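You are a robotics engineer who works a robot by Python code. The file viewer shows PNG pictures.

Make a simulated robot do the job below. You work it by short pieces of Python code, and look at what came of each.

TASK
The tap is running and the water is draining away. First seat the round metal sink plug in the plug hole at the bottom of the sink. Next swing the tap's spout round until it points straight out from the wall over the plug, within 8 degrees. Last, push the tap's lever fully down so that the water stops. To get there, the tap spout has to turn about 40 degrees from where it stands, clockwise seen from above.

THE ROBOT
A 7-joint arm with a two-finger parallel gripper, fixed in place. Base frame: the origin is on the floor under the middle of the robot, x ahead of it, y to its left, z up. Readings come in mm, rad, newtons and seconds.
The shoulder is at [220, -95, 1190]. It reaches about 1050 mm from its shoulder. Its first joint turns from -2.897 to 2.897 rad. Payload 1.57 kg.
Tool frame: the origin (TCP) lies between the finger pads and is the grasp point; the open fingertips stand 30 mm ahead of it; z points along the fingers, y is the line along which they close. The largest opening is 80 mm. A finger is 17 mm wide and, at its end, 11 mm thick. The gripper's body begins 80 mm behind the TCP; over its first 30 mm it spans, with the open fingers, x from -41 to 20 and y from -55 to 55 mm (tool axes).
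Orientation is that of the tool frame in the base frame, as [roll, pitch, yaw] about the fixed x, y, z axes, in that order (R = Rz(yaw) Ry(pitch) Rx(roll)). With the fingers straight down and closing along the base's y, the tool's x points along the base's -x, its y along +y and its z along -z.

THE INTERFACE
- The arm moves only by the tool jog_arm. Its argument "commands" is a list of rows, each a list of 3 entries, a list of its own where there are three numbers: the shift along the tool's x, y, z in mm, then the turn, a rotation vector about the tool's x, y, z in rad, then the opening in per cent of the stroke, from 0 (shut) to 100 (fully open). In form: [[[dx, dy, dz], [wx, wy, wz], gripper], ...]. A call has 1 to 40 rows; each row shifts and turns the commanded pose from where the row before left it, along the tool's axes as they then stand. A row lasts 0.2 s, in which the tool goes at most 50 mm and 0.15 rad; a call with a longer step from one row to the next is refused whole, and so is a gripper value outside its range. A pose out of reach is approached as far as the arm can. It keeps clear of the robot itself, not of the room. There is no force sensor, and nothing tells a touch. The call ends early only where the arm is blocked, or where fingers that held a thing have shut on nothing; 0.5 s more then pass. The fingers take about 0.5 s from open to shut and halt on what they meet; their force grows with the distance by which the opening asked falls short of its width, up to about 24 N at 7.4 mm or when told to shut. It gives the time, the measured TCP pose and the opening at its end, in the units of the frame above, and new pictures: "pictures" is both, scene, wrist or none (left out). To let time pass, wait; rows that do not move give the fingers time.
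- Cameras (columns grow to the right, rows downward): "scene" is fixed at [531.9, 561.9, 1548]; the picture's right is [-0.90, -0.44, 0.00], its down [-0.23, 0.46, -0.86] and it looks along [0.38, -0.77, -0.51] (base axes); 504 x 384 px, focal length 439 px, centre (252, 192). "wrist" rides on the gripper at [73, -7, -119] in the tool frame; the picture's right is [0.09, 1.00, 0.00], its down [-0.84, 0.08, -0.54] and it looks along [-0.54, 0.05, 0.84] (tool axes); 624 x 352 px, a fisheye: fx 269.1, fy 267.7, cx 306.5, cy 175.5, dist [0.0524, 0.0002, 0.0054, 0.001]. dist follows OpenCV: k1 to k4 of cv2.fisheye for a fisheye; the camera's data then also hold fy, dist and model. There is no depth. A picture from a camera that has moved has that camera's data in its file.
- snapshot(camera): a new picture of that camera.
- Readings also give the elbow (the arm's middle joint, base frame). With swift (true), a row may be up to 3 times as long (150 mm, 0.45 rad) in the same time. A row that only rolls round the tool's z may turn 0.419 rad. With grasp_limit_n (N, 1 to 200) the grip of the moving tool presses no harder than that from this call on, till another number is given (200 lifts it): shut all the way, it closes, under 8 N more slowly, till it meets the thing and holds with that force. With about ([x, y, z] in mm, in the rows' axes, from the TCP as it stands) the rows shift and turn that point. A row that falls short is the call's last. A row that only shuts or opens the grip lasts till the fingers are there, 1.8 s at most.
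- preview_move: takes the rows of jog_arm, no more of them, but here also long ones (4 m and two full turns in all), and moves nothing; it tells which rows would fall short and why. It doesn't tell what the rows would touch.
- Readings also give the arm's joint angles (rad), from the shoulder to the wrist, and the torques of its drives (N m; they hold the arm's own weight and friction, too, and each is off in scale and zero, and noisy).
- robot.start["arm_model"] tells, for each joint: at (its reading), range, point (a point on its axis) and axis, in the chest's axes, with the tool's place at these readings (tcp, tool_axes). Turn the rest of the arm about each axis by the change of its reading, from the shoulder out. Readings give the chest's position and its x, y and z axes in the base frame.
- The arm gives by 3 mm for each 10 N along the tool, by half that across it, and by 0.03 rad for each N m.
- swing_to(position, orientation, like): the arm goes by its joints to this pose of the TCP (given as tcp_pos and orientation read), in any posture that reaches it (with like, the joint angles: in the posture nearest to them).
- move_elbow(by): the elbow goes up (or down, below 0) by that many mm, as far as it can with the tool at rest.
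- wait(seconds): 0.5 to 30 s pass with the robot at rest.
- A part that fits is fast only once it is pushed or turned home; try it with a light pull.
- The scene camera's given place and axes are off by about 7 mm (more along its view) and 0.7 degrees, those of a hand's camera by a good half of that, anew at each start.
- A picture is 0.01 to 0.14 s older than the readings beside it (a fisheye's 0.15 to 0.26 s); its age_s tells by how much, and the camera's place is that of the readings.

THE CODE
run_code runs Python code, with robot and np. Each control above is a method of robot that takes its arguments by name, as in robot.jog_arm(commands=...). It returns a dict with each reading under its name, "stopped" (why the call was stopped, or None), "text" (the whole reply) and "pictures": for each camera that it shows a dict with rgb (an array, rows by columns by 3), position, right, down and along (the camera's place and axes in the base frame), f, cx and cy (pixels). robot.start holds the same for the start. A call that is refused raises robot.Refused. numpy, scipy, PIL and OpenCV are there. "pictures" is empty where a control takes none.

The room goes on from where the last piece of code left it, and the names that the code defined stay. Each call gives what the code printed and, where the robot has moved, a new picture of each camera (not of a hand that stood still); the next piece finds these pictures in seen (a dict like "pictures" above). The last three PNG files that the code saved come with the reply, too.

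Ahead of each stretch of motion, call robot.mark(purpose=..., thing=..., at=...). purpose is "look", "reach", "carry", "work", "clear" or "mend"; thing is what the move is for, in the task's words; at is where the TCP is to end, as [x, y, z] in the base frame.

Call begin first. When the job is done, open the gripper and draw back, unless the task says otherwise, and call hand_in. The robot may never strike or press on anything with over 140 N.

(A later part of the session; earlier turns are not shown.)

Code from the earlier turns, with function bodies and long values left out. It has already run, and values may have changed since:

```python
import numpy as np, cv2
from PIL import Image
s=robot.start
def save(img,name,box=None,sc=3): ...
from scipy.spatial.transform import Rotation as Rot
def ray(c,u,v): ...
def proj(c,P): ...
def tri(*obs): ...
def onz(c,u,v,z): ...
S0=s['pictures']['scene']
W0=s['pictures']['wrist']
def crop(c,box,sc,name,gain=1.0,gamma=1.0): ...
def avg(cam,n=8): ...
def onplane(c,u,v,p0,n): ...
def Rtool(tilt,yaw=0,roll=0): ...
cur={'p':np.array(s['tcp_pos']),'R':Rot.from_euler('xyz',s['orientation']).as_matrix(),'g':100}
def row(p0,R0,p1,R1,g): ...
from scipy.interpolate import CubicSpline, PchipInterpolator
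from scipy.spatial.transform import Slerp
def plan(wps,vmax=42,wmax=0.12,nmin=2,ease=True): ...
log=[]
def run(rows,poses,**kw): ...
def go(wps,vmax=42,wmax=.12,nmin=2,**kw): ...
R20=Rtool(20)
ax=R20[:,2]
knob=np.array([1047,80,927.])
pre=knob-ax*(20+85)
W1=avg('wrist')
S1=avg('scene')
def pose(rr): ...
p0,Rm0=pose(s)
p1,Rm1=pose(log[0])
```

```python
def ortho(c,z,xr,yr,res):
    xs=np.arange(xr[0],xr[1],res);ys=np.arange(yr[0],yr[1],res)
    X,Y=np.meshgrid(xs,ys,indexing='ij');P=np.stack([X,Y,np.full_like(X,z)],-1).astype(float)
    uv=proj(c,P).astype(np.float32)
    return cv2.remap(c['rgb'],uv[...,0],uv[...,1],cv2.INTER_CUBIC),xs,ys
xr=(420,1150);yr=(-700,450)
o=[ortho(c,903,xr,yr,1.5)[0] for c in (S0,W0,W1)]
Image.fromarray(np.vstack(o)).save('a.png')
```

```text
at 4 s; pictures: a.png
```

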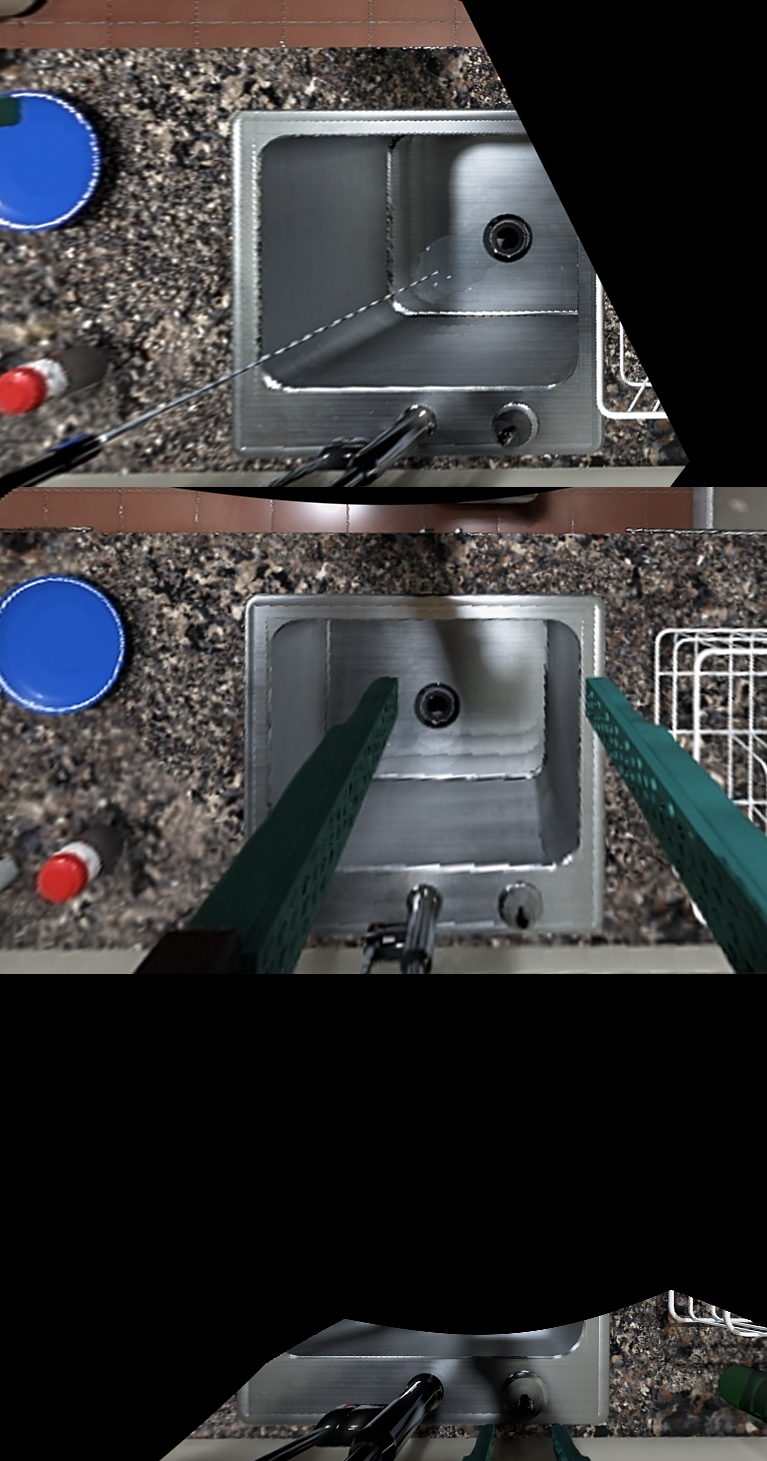

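```python
from scipy.optimize import least_squares
def match(ca,cb,pts,z,half=30,srch=24,res=1.0,blur=1.5,thr=.6):
    out=[]
    for x,y in pts:
        hx,hy=half if isinstance(half,tuple) else (half,half)
        A=ortho(ca,z,(x-hx,x+hx+.1),(y-hy,y+hy+.1),res)[0];B=ortho(cb,z,(x-hx-srch,x+hx+srch+.1),(y-hy-srch,y+hy+srch+.1),res)[0]
        if (A.sum(-1)==0).mean()>.05: continue
        f=lambda I:(lambda g:cv2.GaussianBlur(g,(0,0),blur)-cv2.GaussianBlur(g,(0,0),10))(cv2.cvtColor(I,cv2.COLOR_RGB2GRAY).astype(np.float32))
        m=cv2.matchTemplate(f(B),f(A),cv2.TM_CCOEFF_NORMED);i,j=np.unravel_index(m.argmax(),m.shape)
        if m.max()<thr or i in(0,m.shape[0]-1) or j in (0,m.shape[1]-1): continue
        di=.5*(m[i-1,j]-m[i+1,j])/(m[i-1,j]-2*m[i,j]+m[i+1,j]);dj=.5*(m[i,j-1]-m[i,j+1])/(m[i,j-1]-2*m[i,j]+m[i,j+1])
        d=np.array([(i+di)*res-srch,(j+dj)*res-srch])
        out.append((proj(ca,[x,y,z]),proj(cb,[x+d[0],y+d[1],z]),(x,y),d.round(1),round(float(m.max()),2)))
    return out
pts=[(535,y) for y in range(-480,60,60)]+[(x,y) for x in range(600,900,60) for y in (-390,-450)]
mSW0=match(S0,W0,pts,915)
mW01=match(W1,W0,[(x,y) for x in (960,1010,1060) for y in (240,)]+[(1060,290),(1060,330)],915,half=25,blur=2.5)
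mSW1=match(S0,W1,[(1075,235),(1075,265),(1075,290)],915,half=20,blur=2)
for m in (mSW0,mW01,mSW1):
    print([(a[2],tuple(a[3]),a[4]) for a in m])
```

```text
[((535, -480), (np.float64(-5.1), np.float64(15.9)), 0.92), ((535, -420), (np.float64(-4.9), np.float64(13.8)), 0.94), ((535, -360), (np.float64(-4.5), np.float64(12.0)), 0.95), ((535, -300), (np.float64(-4.3), np.float64(9.8)), 0.96), ((535, -240), (np.float64(-3.9), np.float64(7.8)), 0.95), ((535, -180), (np.float64(-4.0), np.float64(5.9)), 0.92), ((535, -120), (np.float64(-3.4), np.float64(3.9)), 0.92), ((535, -60), (np.float64(-3.2), np.float64(2.0)), 0.86), ((535, 0), (np.float64(-2.6), np.float64(-0.3)), 0.92), ((600, -390), (np.float64(-6.2), np.float64(12.4)), 0.92), ((600, -450), (np.float64(-6.7), np.float64(14.3)), 0.92), ((660, -390), (np.float64(-8.0), np.float64(11.6)), 0.88), ((660, -450), (np.float64(-8.4), np.float64(13.8)), 0.92), ((720, -390), (np.float64(-9.5), np.float64(11.1)), 0.92), ((720, -450), (np.float64(-10.0), np.float64(13.1)), 0.9), ((780, -390), (np.float64(-10.8), np.float64(10.9)), 0.92), ((780, -450), (np.float64(-11.4), np.float64(12.4)), 0.89), ((840, -390), (np.float64(-12.4), np.float64(9.9)), 0.87), ((840, -450), (np.float64(-12.8), np.float64(12.0)), 0.83)]
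[((960, 240), (np.float64(-12.1), np.float64(-3.1)), 0.95), ((1010, 240), (np.float64(-10.6), np.float64(-2.8)), 0.9), ((1060, 240), (np.float64(-9.7), np.float64(-2.6)), 0.91), ((1060, 290), (np.float64(-10.8), np.float64(-1.1)), 0.84)]
[((1075, 235), (np.float64(-5.4), np.float64(-9.1)), 0.92), ((1075, 265), (np.float64(-5.1), np.float64(-11.4)), 0.92), ((1075, 290), (np.float64(-5.2), np.float64(-11.9)), 0.93)]
at 4 s; pictures: none, as the robot has not moved
```

```python
def adj(c,d):
    # d: shift (cam axes, mm) and turn (cam axes, rad)
    M=np.stack([c['right'],c['down'],c['along']],1);U,_,Vt=np.linalg.svd(M);M=U@Vt
    M2=M@Rot.from_rotvec(d[3:6]).as_matrix();o=dict(c)
    o['position']=c['position']+M@d[:3];o['right'],o['down'],o['along']=M2.T;return o
# nominal mount
Cm=np.stack([[.0925,.9957,0],np.cross([-.5397,.0502,.8403],[.0925,.9957,0]),[-.5397,.0502,.8403]],1);U,_,Vt=np.linalg.svd(Cm);Cm=U@Vt
cm=np.array([73.3,-7.3,-119.3])
def toolpose(c):
    M=np.stack([c['right'],c['down'],c['along']],1);R=M@Cm.T;return c['position']-R@cm,R
views={'W0':W0,'W1':W1}
plane=[('S','W0',a[0],a[1]) for a in mSW0]+[('W1','W0',a[0],a[1]) for a in mW01]+[('S','W1',a[0],a[1]) for a in mSW1]
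free=[[('S',253.5,337.8),('W0',267.1,144.5)],[('S',127.4,286.3),('W0',310,247.2),('W1',311.5,111)],[('S',192.3,185),('W1',2.5,197)],[('S',189.5,225.5),('W0',236,243.5),('W1',85,104)]]
fing=[('W0','W0',[8.5,-40,30],(240.3,125.6),1),('W0','W0',[8.5,40,30],(369.7,137.3),1),('W1','W1',[8.5,-24,30],(266.5,127.3),1),('W1','W1',[8.5,24,30],(345.3,133.5),1),
      ('S','W1',[0,-24,30],(143.6,255.5),1),('S','W1',[0,33,30],(122.4,274),1),('S','W0',[0,49,30],(421,183.2),1.5)]
def cams(x):
    C={'S':adj(S0,x[:6])};T={}
    for i,(k,c) in enumerate(views.items()):
        c1=adj(c,x[13+6*i:19+6*i]);T[k]=toolpose(c1);C[k]=adj(c1,x[6:12])
    return C,T
def tri0(obs):
    A=np.zeros((3,3));b=np.zeros(3);L=[ray(c,u,v) for c,u,v in obs];P=None
    for it in range(2):
        A[:]=0;b[:]=0
        for (o,d),ob in zip(L,obs):
            w=1 if P is None else (ob[0]['f']/np.linalg.norm(P-o))**2
            M=w*(np.eye(3)-np.outer(d,d));A+=M;b+=M@o
        P=np.linalg.solve(A,b)
    return P
def resid(x):
    C,T=cams(x);r=[x[:3]/[5,5,8],x[3:6]/.009,x[6:9]/3,x[9:12]/.005]
    for i in range(len(views)): r+=[x[13+6*i:16+6*i]/1.,x[16+6*i:19+6*i]/.002]
    for a,b,ua,ub in plane:
        o,d=ray(C[a],*ua);P=o+d*(x[12]-o[2])/d[2];r.append((proj(C[b],P)-ub)/.4)
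    for f in free:
        P=tri0([(C[k],u,v) for k,u,v in f])
        for k,u,v in f: r.append((proj(C[k],P)-(u,v))/.7)
    for k,t,q,uv,sg in fing:
        r.append((proj(C[k],T[t][0]+T[t][1]@q)-uv)/sg)
    return np.concatenate(r)
def BA():
    global X,C,T
    x0=np.zeros(13+6*len(views));x0[12]=910
    sol=least_squares(resid,x0,x_scale=np.r_[[1,1,1,.002,.002,.002]*2,1,[1,1,1,.002,.002,.002]*len(views)],loss='soft_l1',f_scale=2)
    X=sol.x;C,T=cams(X);np.set_printoptions(suppress=True,precision=4,linewidth=160)
    print('cost',sol.cost,len(sol.fun));print(X[:6],X[6:12],X[12]);print(X[13:].reshape(-1,6));print(sol.fun[-2*len(fing):].round(1))
BA()
for f in free: print(tri0([(C[k],u,v) for k,u,v in f]).round(1))
print('disc top',tri0([(C['W1'],312,100.5),(C['S'],128.5,291.8)]))
print('tool',T['W0'][0],T['W1'][0],toolpose(W1)[0])
```

```text
cost 8.259570629475911 110
[ 3.7507  2.2468  7.0876 -0.006  -0.0029  0.0079] [ 0.7206  0.4852 -1.888  -0.006   0.0053  0.    ] 909.4707937940058
[[ 0.389   0.4755 -0.0839 -0.0007  0.0008 -0.0004]
 [-0.2909 -0.3011 -0.0565 -0.0001 -0.0002  0.0005]]
[ 0.6  0.  -0.1 -0.7  0.2  0.  -0.6  0.5 -0.8  0.1  0.7 -0.5  0.4 -0.7]
[836.8 -58.7 736.6]
[1043.3   86.7  934.9]
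[1014.7 -122.5 1063.6]
[1025.2 -115.5  957.4]
disc top [1042.7297   87.0908  920.6524]
tool [ 551.3327   25.3017 1317.2494] [1006.9818   80.5536 1027.5316] [1007.1676   80.8818 1027.7128]
at 4 s; pictures: none, as the robot has not moved
```

```python
def circ(c,r,n=90):
    t=np.linspace(0,2*np.pi,n);return np.array(c)+r*np.stack([np.cos(t),np.sin(t),0*t],1)
def over(c,box,sc,name,curves,gamma=.6):
    crop(c,box,sc,name,gamma=gamma);a=np.array(Image.open(name))
    cols=[(255,0,0),(0,255,0),(0,200,255),(255,0,255),(255,160,0),(255,255,255)]
    for i,cv in enumerate(curves):
        uv=(proj(c,np.atleast_2d(cv))-box[:2]+.5)*sc
        for u,v in uv: cv2.circle(a,(int(u),int(v)),1,cols[i%6],-1)
    Image.fromarray(a).save(name)
cs=[circ([1043,87,920.7],26),circ([1043,87,914],32.7),circ([1043,87,935],9),circ([1043,87,920.7],5)]
over(C['W1'],(265,55,360,135),12,'a.png',cs,gamma=.45)
over(C['S'],(105,272,155,312),20,'b.png',cs)
hs=[circ([836.8,-58.7,736.6],45),circ([836.8,-58.7,736.6],33),circ([836.8,-58.7,736.6],21)]
over(C['S'],(225,312,285,362),18,'c.png',hs)
```

```text
at 4 s; pictures: a.png, b.png, c.png
```

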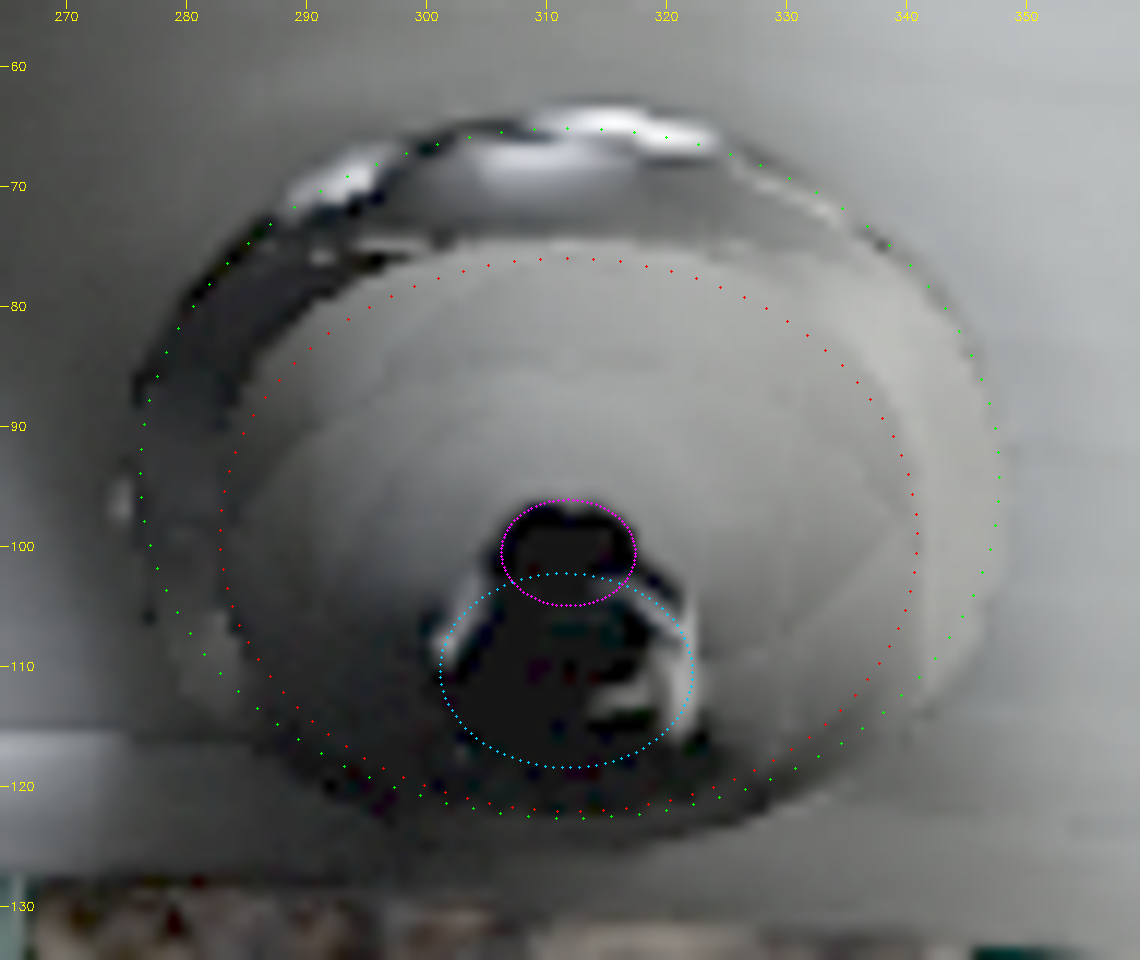

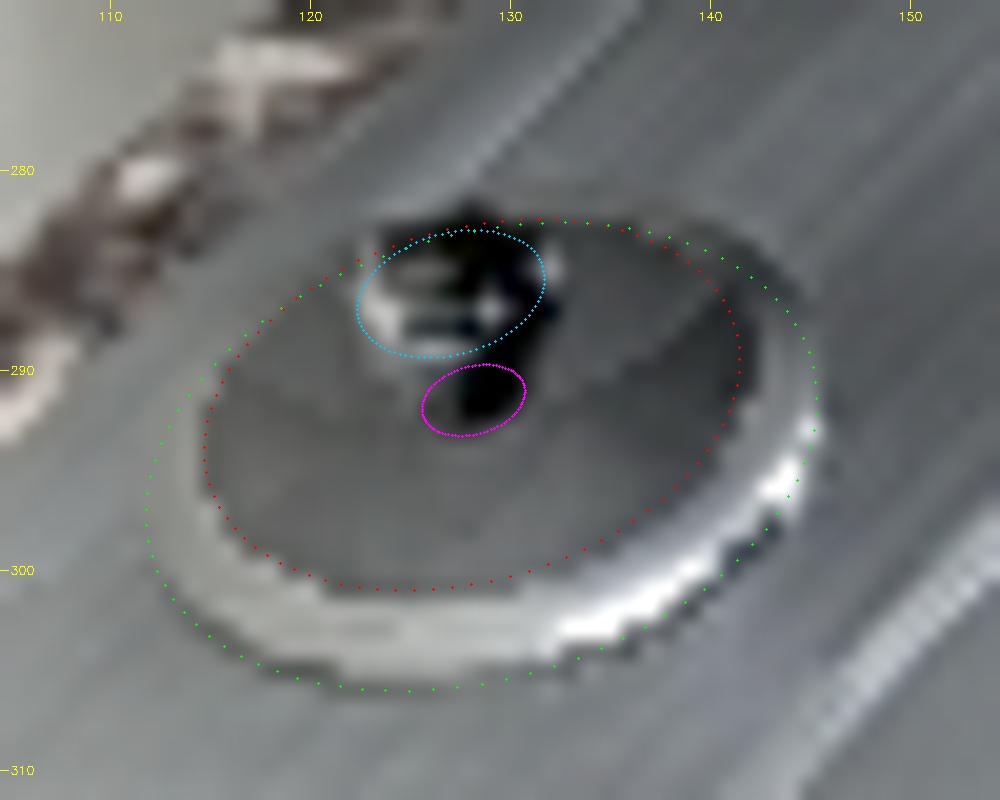

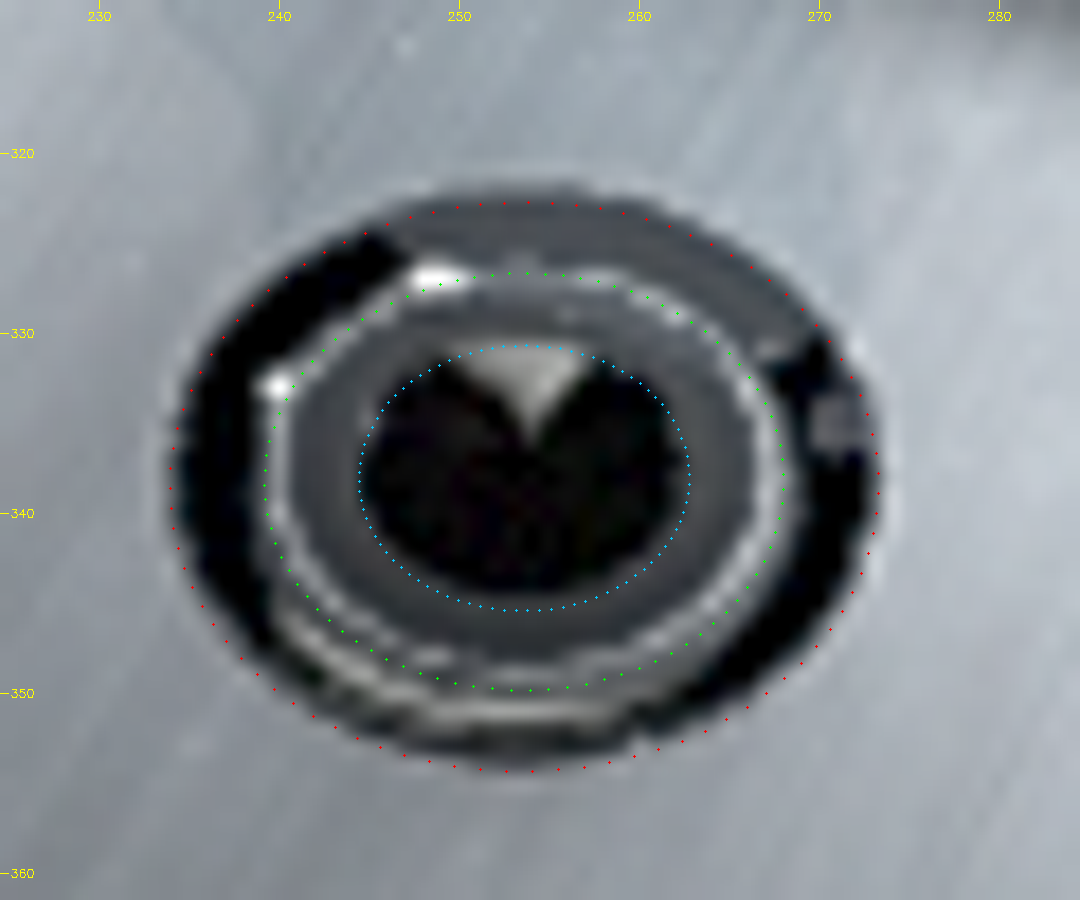

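```python
cur['p']=np.array([1007.5,80.7,1027.4])
knob=np.array([1043.1,86.9,935.])
gp=knob-ax*20.5
robot.mark(purpose='reach',thing='round metal sink plug',at=list(map(float,gp)))
r=go([(gp-ax*30,R20,52),(gp,R20,45)],vmax=25)
def wcam(c): return adj(c,X[6:12])
W2=avg('wrist',5);S2=adj(avg('scene',5),X[:6])
print(toolpose(W2)[0])
over(wcam(W2),(240,80,380,190),9,'a.png',cs,gamma=.5)
over(S2,(100,250,165,312),15,'b.png',cs)
```

```text
clock: 5.7
tcp_pos: [1037.5, 86.6, 953.5]
orientation: [-3.141, 0.348, 3.141]
gripper_width: 36.9
joint angles: [-0.246, 1.141, -0.01, 0.981, -0.325, 0.794, 0.117]
joint torques: [-0.06, -40.33, -0.03, -9.61, -0.25, -0.25, -0.03]
elbow: [621.2, 4.4, 1336.0]
joints allow a turn about the tool's z of: [3.491, -3.316]
chest position: [221.2, 0.5, 1190.4]
chest axes: [[1.0, 0.0, -0.0012], [0.0, 1.0, 0.0001], [0.0012, -0.0001, 1.0]]
stopped None cmd [1036.1   86.9  954.3] err [ 1.4 -0.3 -0.8] [-0.0006  0.0011 -0.0008]
[1036.7116   86.2705  954.5492]
at 6 s; pictures: scene, wrist, a.png, b.png
```

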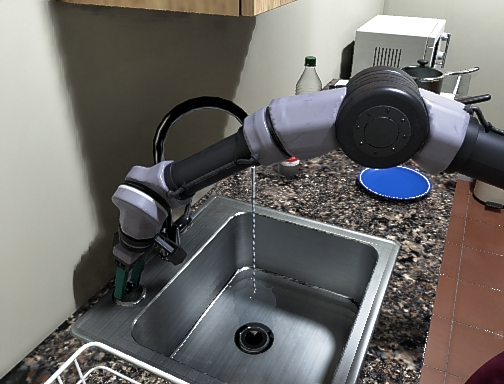

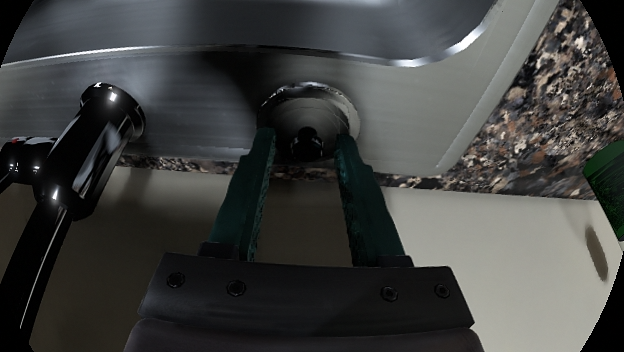

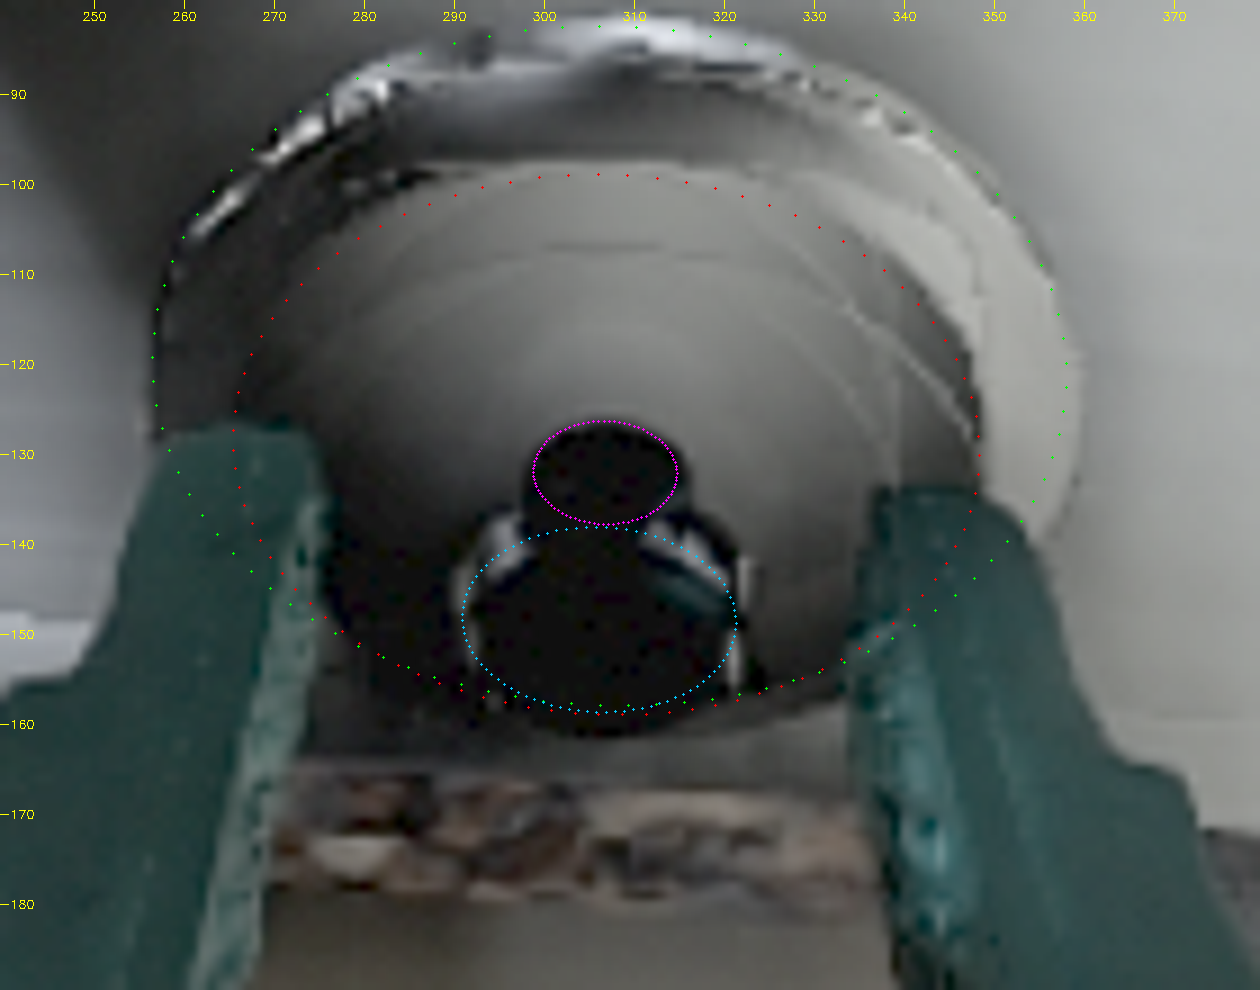

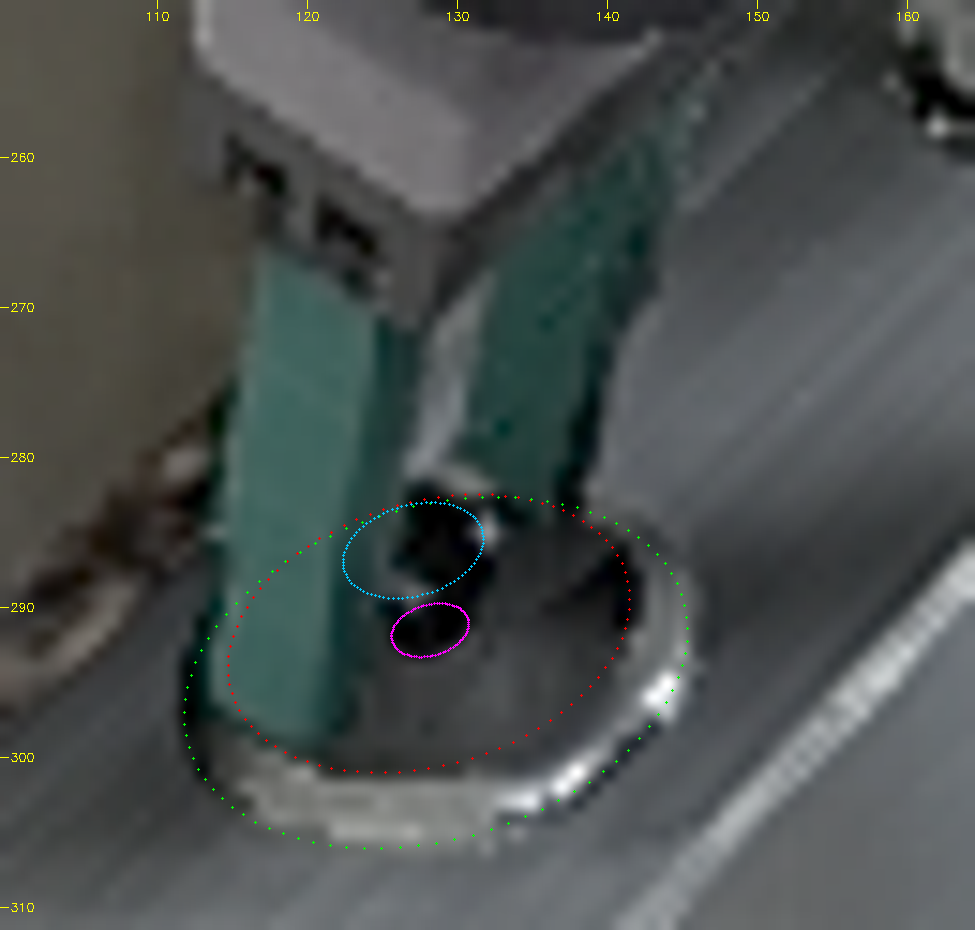

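```python
def grip(g,**kw):
    return run([[[0,0,0],[0,0,0],g]],[(cur['p'],cur['R'],g)],**kw)
r=grip(0,pictures='wrist')
Wg=r['pictures']['wrist']
hole=np.array([836.8,-58.7,736.6])
off=gp-np.array([1043.1,86.9,911])
if 12<r['gripper_width']<22:
    tgt=hole+off+[0,0,70]
    robot.mark(purpose='carry',thing='round metal sink plug',at=list(map(float,hole+off)))
    r=go([(gp+[-6,0,45],R20,0),([935,30,1000],R20,0),([845,-45,925],R20,0),(tgt,R20,0)],vmax=36)
    W3=avg('wrist',5);S3=adj(avg('scene',5),X[:6])
    print(toolpose(W3)[0])
    d=toolpose(W3)[0]-toolpose(W2)[0]
    over(wcam(W3),(230,20,390,190),7,'a.png',hs+[c+d for c in cs],gamma=.6)
    over(S3,(215,270,295,365),12,'b.png',hs+[c+d for c in cs])
```

```text
clock: 6.5
tcp_pos: [1037.8, 86.2, 953.3]
orientation: [-3.139, 0.346, 3.141]
gripper_width: 19.7
joint angles: [-0.248, 1.141, -0.01, 0.983, -0.325, 0.796, 0.117]
joint torques: [0.48, -39.48, 0.46, -10.0, -0.15, -0.19, -0.07]
elbow: [621.2, 4.4, 1336.0]
joints allow a turn about the tool's z of: [3.491, -3.316]
chest position: [221.1, 0.5, 1190.4]
chest axes: [[1.0, 0.0, -0.0012], [0.0, 1.0, 0.0002], [0.0012, -0.0002, 1.0]]
stopped None cmd [1036.1   86.9  954.3] err [ 1.7 -0.7 -1. ] [-0.0024  0.0031 -0.0015]
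clock: 9.5
tcp_pos: [829.7, -57.9, 848.2]
orientation: [-3.141, 0.348, 3.141]
gripper_width: 19.7
joint angles: [-0.099, 0.937, -0.04, 1.885, -0.164, -0.031, 0.262]
joint torques: [-0.07, -32.56, -0.54, -5.04, -0.05, -0.3, 0.01]
elbow: [593.2, -55.8, 1417.3]
joints allow a turn about the tool's z of: [4.363, -5.934]
chest position: [221.0, 0.2, 1190.4]
chest axes: [[1.0, -0.0001, -0.0011], [0.0001, 1.0, 0.0004], [0.0011, -0.0004, 1.0]]
stopped None cmd [829.8 -58.7 849.9] err [-0.1  0.8 -1.7] [-0.0006  0.0011 -0.0008]
[830.4541 -61.6516 849.7795]
at 9 s; pictures: scene, wrist, a.png, b.png
```

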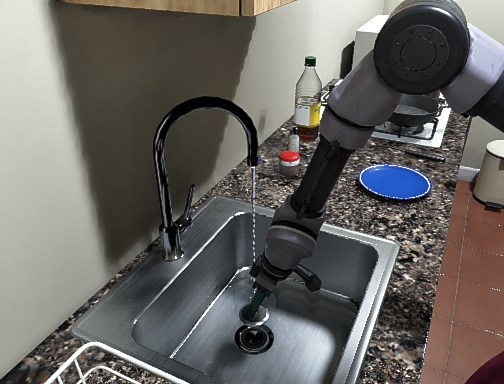

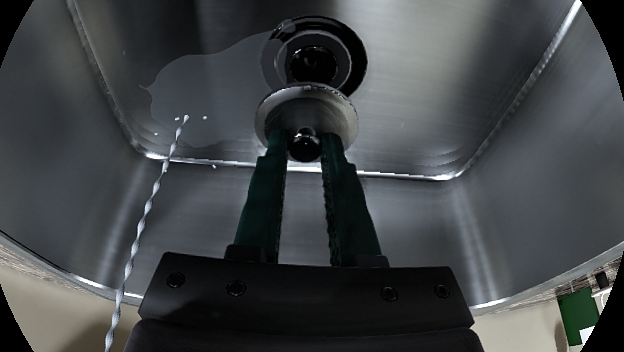

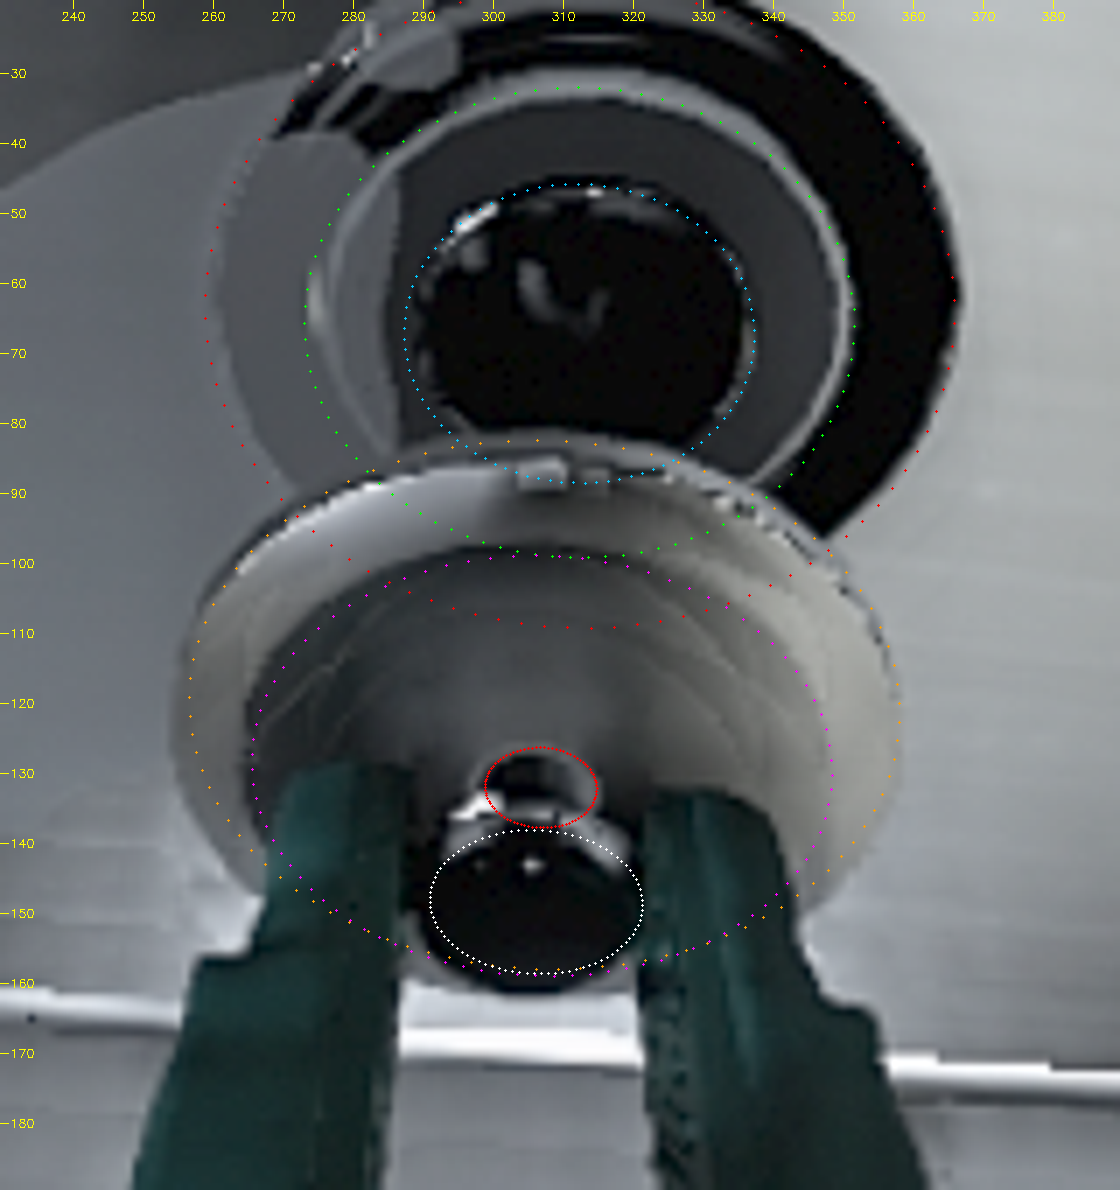

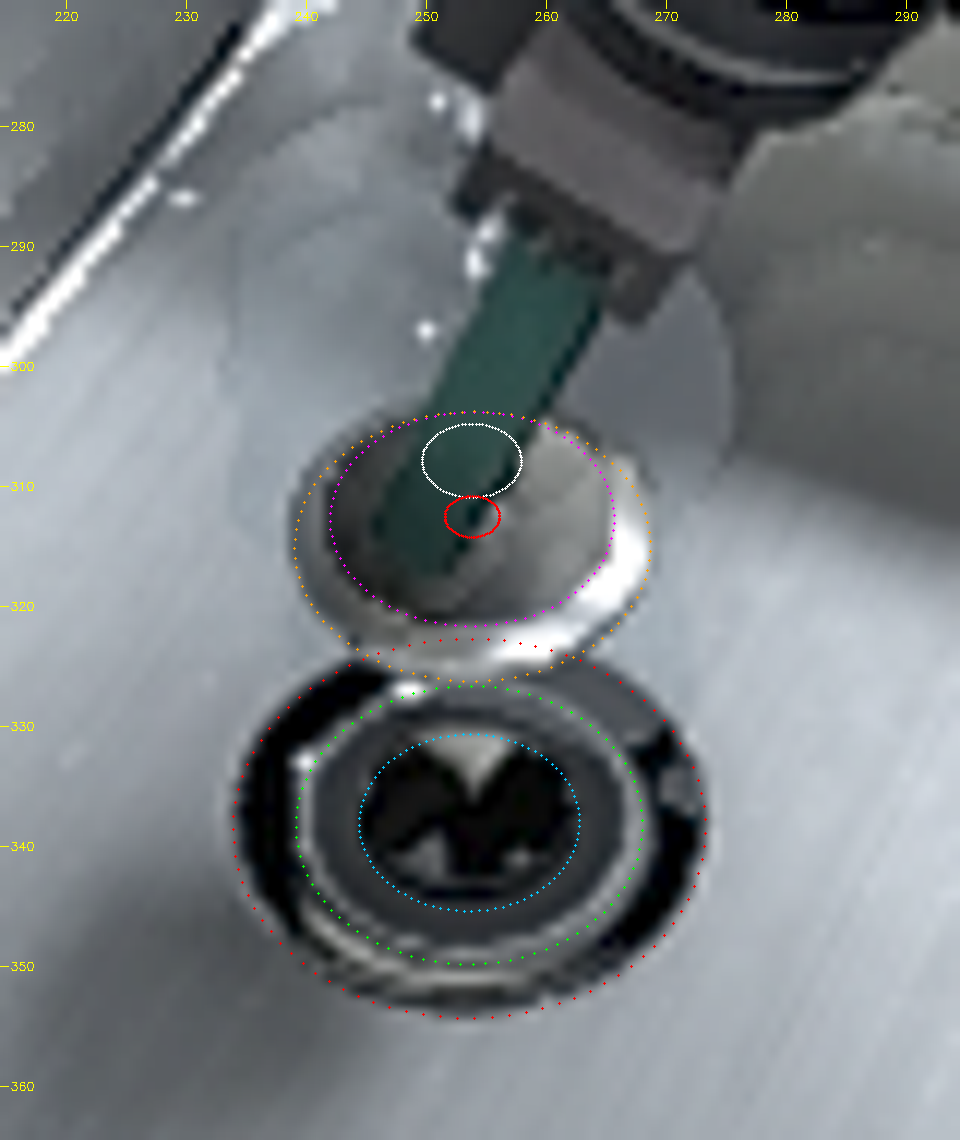

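```python
from scipy.ndimage import map_coordinates
def edgefit(c,cen,r,angs,dr=3,sign=0):
    g=cv2.cvtColor(c['rgb'],cv2.COLOR_RGB2GRAY).astype(float)**.6
    uv=[]
    for a in np.radians(angs):
        rs=np.arange(r-dr,r+dr,.1);P=np.array(cen)+rs[:,None]*[np.cos(a),np.sin(a),0];q=proj(c,P)
        v=map_coordinates(g,[q[:,1],q[:,0]],order=3);dv=np.gradient(v);dv=abs(dv) if sign==0 else dv*sign
        uv.append(q[dv.argmax()])
    return np.array(uv)
def circfit(c,uv,z):
    P=np.array([(lambda o,d:o+d*(z-o[2])/d[2])(*ray(c,*q)) for q in uv])[:,:2]
    so=least_squares(lambda x:np.linalg.norm(P-x[:2],axis=1)-x[2],np.r_[P.mean(0),30],loss='soft_l1',f_scale=.3)
    return so.x.round(2),np.median(abs(so.fun)).round(2)
c3=wcam(W3)
print('rot dev',Rot.from_matrix(toolpose(W3)[1]@R20.T).as_rotvec(),Rot.from_matrix(toolpose(W2)[1]@R20.T).as_rotvec())
uvh=edgefit(c3,hole,31.5,np.arange(55,300,5),2,1)
uvs=edgefit(C['S'],hole,45,np.arange(0,360,8),4,1)
uvw=edgefit(c3,hole,45,np.arange(55,300,5),2.5,1)
uv0=edgefit(C['W0'],hole,45,np.arange(0,360,8),5,1)
for z in (734,736.6,739,742):
    print(z,'inner',circfit(c3,uvh,z),'outer',circfit(c3,uvw,z),'scene',circfit(C['S'],uvs,z),'W0',circfit(C['W0'],uv0,z))
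pc=np.array([1043,87,914])+d
uvp=edgefit(c3,pc,33,np.arange(60,300,5),2,0);print('plug',pc,circfit(c3,uvp,pc[2]))
c2=wcam(W2);uvp2=edgefit(c2,[1043,87,914],33,np.arange(80,280,5),2,0);print('plug before',circfit(c2,uvp2,914))
uvp1=edgefit(C['W1'],[1043,87,914],33,np.arange(60,300,5),2,0);print('plug W1',circfit(C['W1'],uvp1,914))
```

```text
rot dev [-0.002   0.0015 -0.0007] [-0.0006  0.001  -0.0025]
734 inner (array([836.49, -58.13,  30.59]), np.float64(0.13)) outer (array([835.66, -57.79,  44.69]), np.float64(0.15)) scene (array([838.5 , -62.47,  45.14]), np.float64(0.53)) W0 (array([839.11, -59.21,  44.51]), np.float64(0.45))
736.6 inner (array([835.01, -58.26,  30.2 ]), np.float64(0.13)) outer (array([834.18, -57.92,  44.12]), np.float64(0.15)) scene (array([837.51, -60.48,  45.  ]), np.float64(0.53)) W0 (array([837.78, -58.92,  44.35]), np.float64(0.45))
739 inner (array([833.64, -58.38,  29.84]), np.float64(0.13)) outer (array([832.82, -58.04,  43.59]), np.float64(0.15)) scene (array([836.6 , -58.64,  44.86]), np.float64(0.52)) W0 (array([836.54, -58.66,  44.2 ]), np.float64(0.44))
742 inner (array([831.92, -58.52,  29.39]), np.float64(0.13)) outer (array([831.12, -58.19,  42.94]), np.float64(0.15)) scene (array([835.46, -56.35,  44.7 ]), np.float64(0.52)) W0 (array([835.  , -58.33,  44.01]), np.float64(0.44))
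plug [836.7425 -60.9221 809.2303] (array([839.53, -61.25,  34.02]), np.float64(0.27))
plug before (array([1045.52,   87.52,   33.74]), np.float64(0.24))
plug W1 (array([1044.88,   86.73,   33.84]), np.float64(0.53))
at 9 s; pictures: none, as the robot has not moved
```

```python
tgt=cur['p']+[-1.5,2.5,-60]
r=go([(tgt,R20,0)],vmax=20)
W4=avg('wrist',5);S4=adj(avg('scene',5),X[:6]);c4=wcam(W4)
print(toolpose(W4)[0])
d=toolpose(W4)[0]-toolpose(W2)[0]
over(c4,(225,40,390,190),7,'a.png',hs+[c+d for c in cs],gamma=.6)
over(S4,(215,290,295,365),12,'b.png',hs+[c+d for c in cs])
uvw4=edgefit(c4,hole,45,np.arange(75,290,5),3.5,1)
for z in (734,736.6,739,742): print(z,circfit(c4,uvw4,z))
pc=np.array([1043,87,916])+d
print('plug',pc,circfit(c4,edgefit(c4,pc,33.5,np.arange(60,300,5),2,0),pc[2]))
```

```text
clock: 11.0
tcp_pos: [829.0, -57.0, 790.0]
orientation: [-3.141, 0.348, 3.141]
gripper_width: 19.7
joint angles: [-0.119, 1.065, -0.058, 1.831, -0.126, -0.117, 0.288]
joint torques: [-0.03, -33.72, -0.5, -4.3, -0.1, -0.19, -0.02]
elbow: [617.8, -50.6, 1364.0]
joints allow a turn about the tool's z of: [4.363, -5.76]
chest position: [221.1, 0.2, 1190.4]
chest axes: [[1.0, 0.0, -0.0011], [0.0, 1.0, 0.0004], [0.0011, -0.0004, 1.0]]
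stopped None cmd [828.3 -56.2 789.9] err [ 0.7 -0.8  0.1] [-0.0006  0.0011 -0.0008]
[828.7392 -55.1752 790.0708]
734 (array([838.29, -56.27,  44.31]), np.float64(1.08))
736.6 (array([836.13, -56.37,  43.52]), np.float64(1.06))
739 (array([834.13, -56.46,  42.78]), np.float64(1.05))
742 (array([831.64, -56.58,  41.86]), np.float64(1.03))
plug [835.0276 -54.4457 751.5216] (array([836.11, -54.55,  33.85]), np.float64(0.29))
at 12 s; pictures: scene, wrist, a.png, b.png
```

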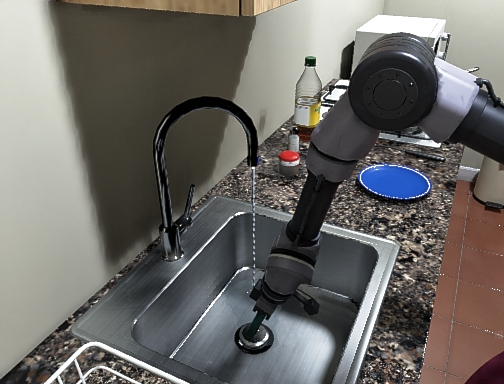

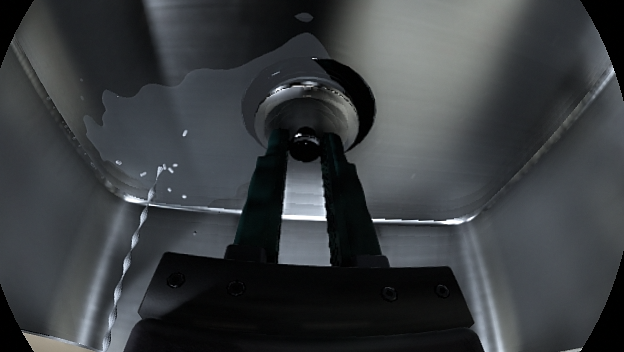

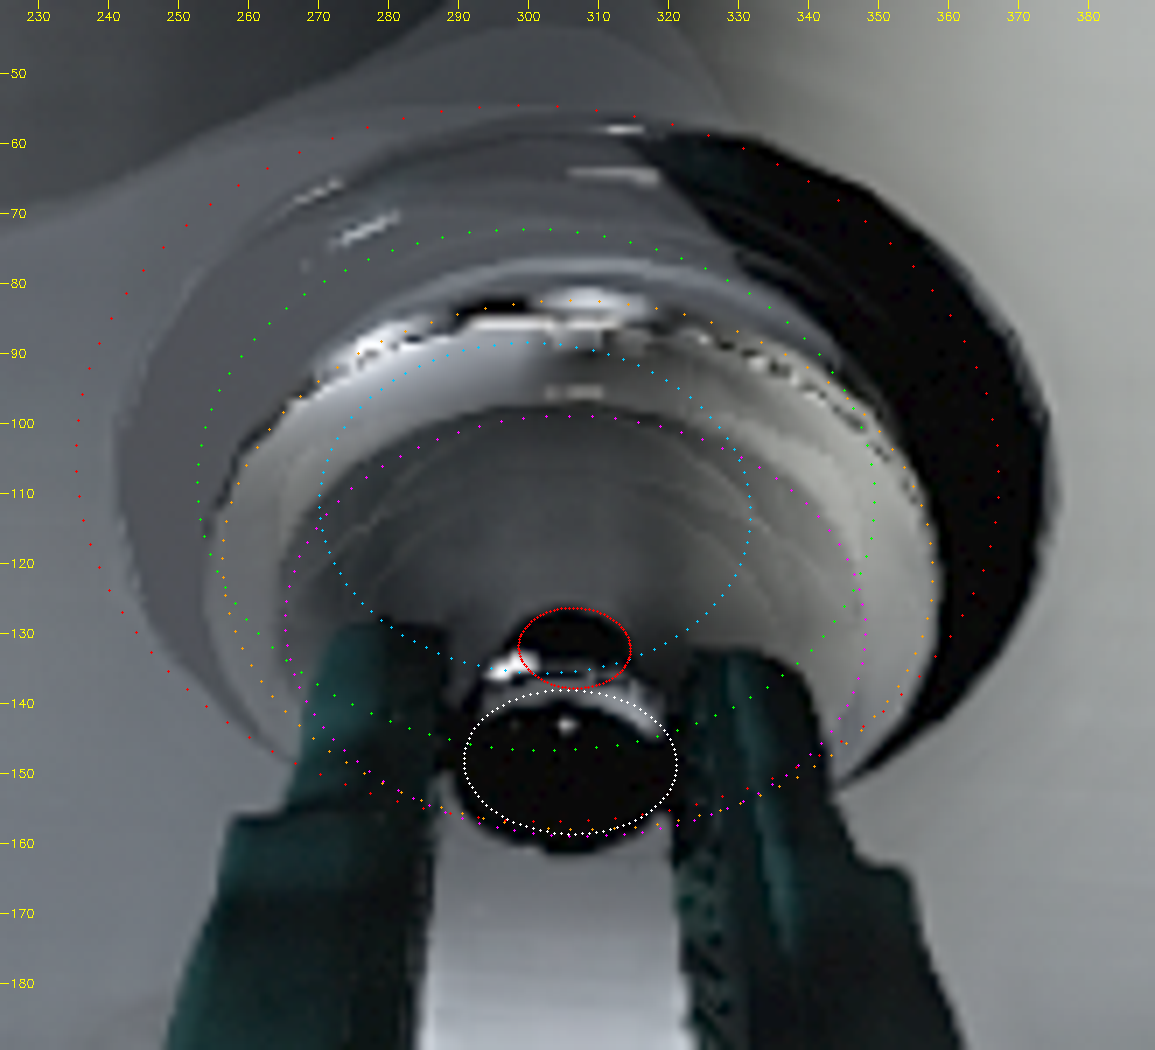

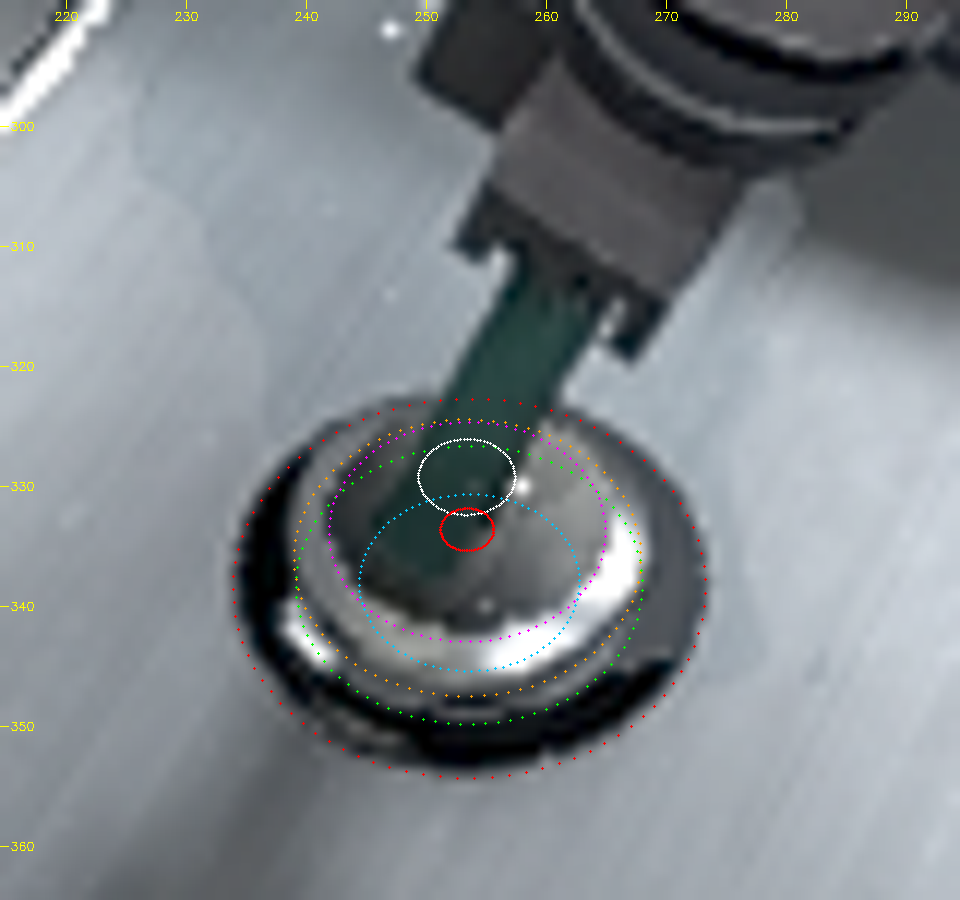

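```python
h4=np.array([836.8,-54.2,738])
uvw4=edgefit(c4,h4,45,np.arange(50,310,5),2.2,1)
for z in (736.6,738,739,740,742): print(z,circfit(c4,uvw4,z),circfit(c3,uvw,z))
print(len(uvw4))
```

```text
736.6 (array([838.66, -53.86,  45.95]), np.float64(0.51)) (array([834.18, -57.92,  44.12]), np.float64(0.15))
738 (array([837.48, -53.94,  45.5 ]), np.float64(0.5)) (array([833.39, -57.99,  43.81]), np.float64(0.15))
739 (array([836.63, -53.99,  45.17]), np.float64(0.5)) (array([832.82, -58.04,  43.59]), np.float64(0.15))
740 (array([835.78, -54.05,  44.85]), np.float64(0.49)) (array([832.25, -58.09,  43.37]), np.float64(0.15))
742 (array([834.09, -54.16,  44.2 ]), np.float64(0.48)) (array([831.12, -58.19,  42.94]), np.float64(0.15))
52
at 12 s; pictures: none, as the robot has not moved
```

```python
tgt=cur['p']+[0.6,0.3,-12]
robot.mark(purpose='carry',thing='round metal sink plug',at=list(map(float,tgt)))
r=go([(tgt,R20,0)],vmax=5)
W5=avg('wrist',5);S5=adj(avg('scene',5),X[:6]);c5=wcam(W5)
print(toolpose(W5)[0])
crop(c5,(225,40,390,190),7,'a.png',gamma=.6)
over(S5,(215,290,295,365),12,'b.png',hs)
```

```text
clock: 12.9
tcp_pos: [830.3, -56.1, 779.7]
orientation: [-3.139, 0.348, -3.141]
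gripper_width: 19.7
joint angles: [-0.124, 1.084, -0.061, 1.819, -0.119, -0.126, 0.29]
joint torques: [0.73, -28.55, -0.8, -4.46, -0.11, -0.37, -0.03]
elbow: [619.7, -47.2, 1355.8]
joints allow a turn about the tool's z of: [4.363, -5.76]
chest position: [220.7, 0.3, 1190.5]
chest axes: [[1.0, 0.0, -0.0008], [0.0, 1.0, 0.0004], [0.0008, -0.0004, 1.0]]
stopped None cmd [828.9 -55.9 777.9] err [ 1.4 -0.2  1.8] [-0.0024  0.0011 -0.0003]
[829.5538 -55.7658 781.6937]
at 14 s; pictures: scene, wrist, a.png, b.png
```

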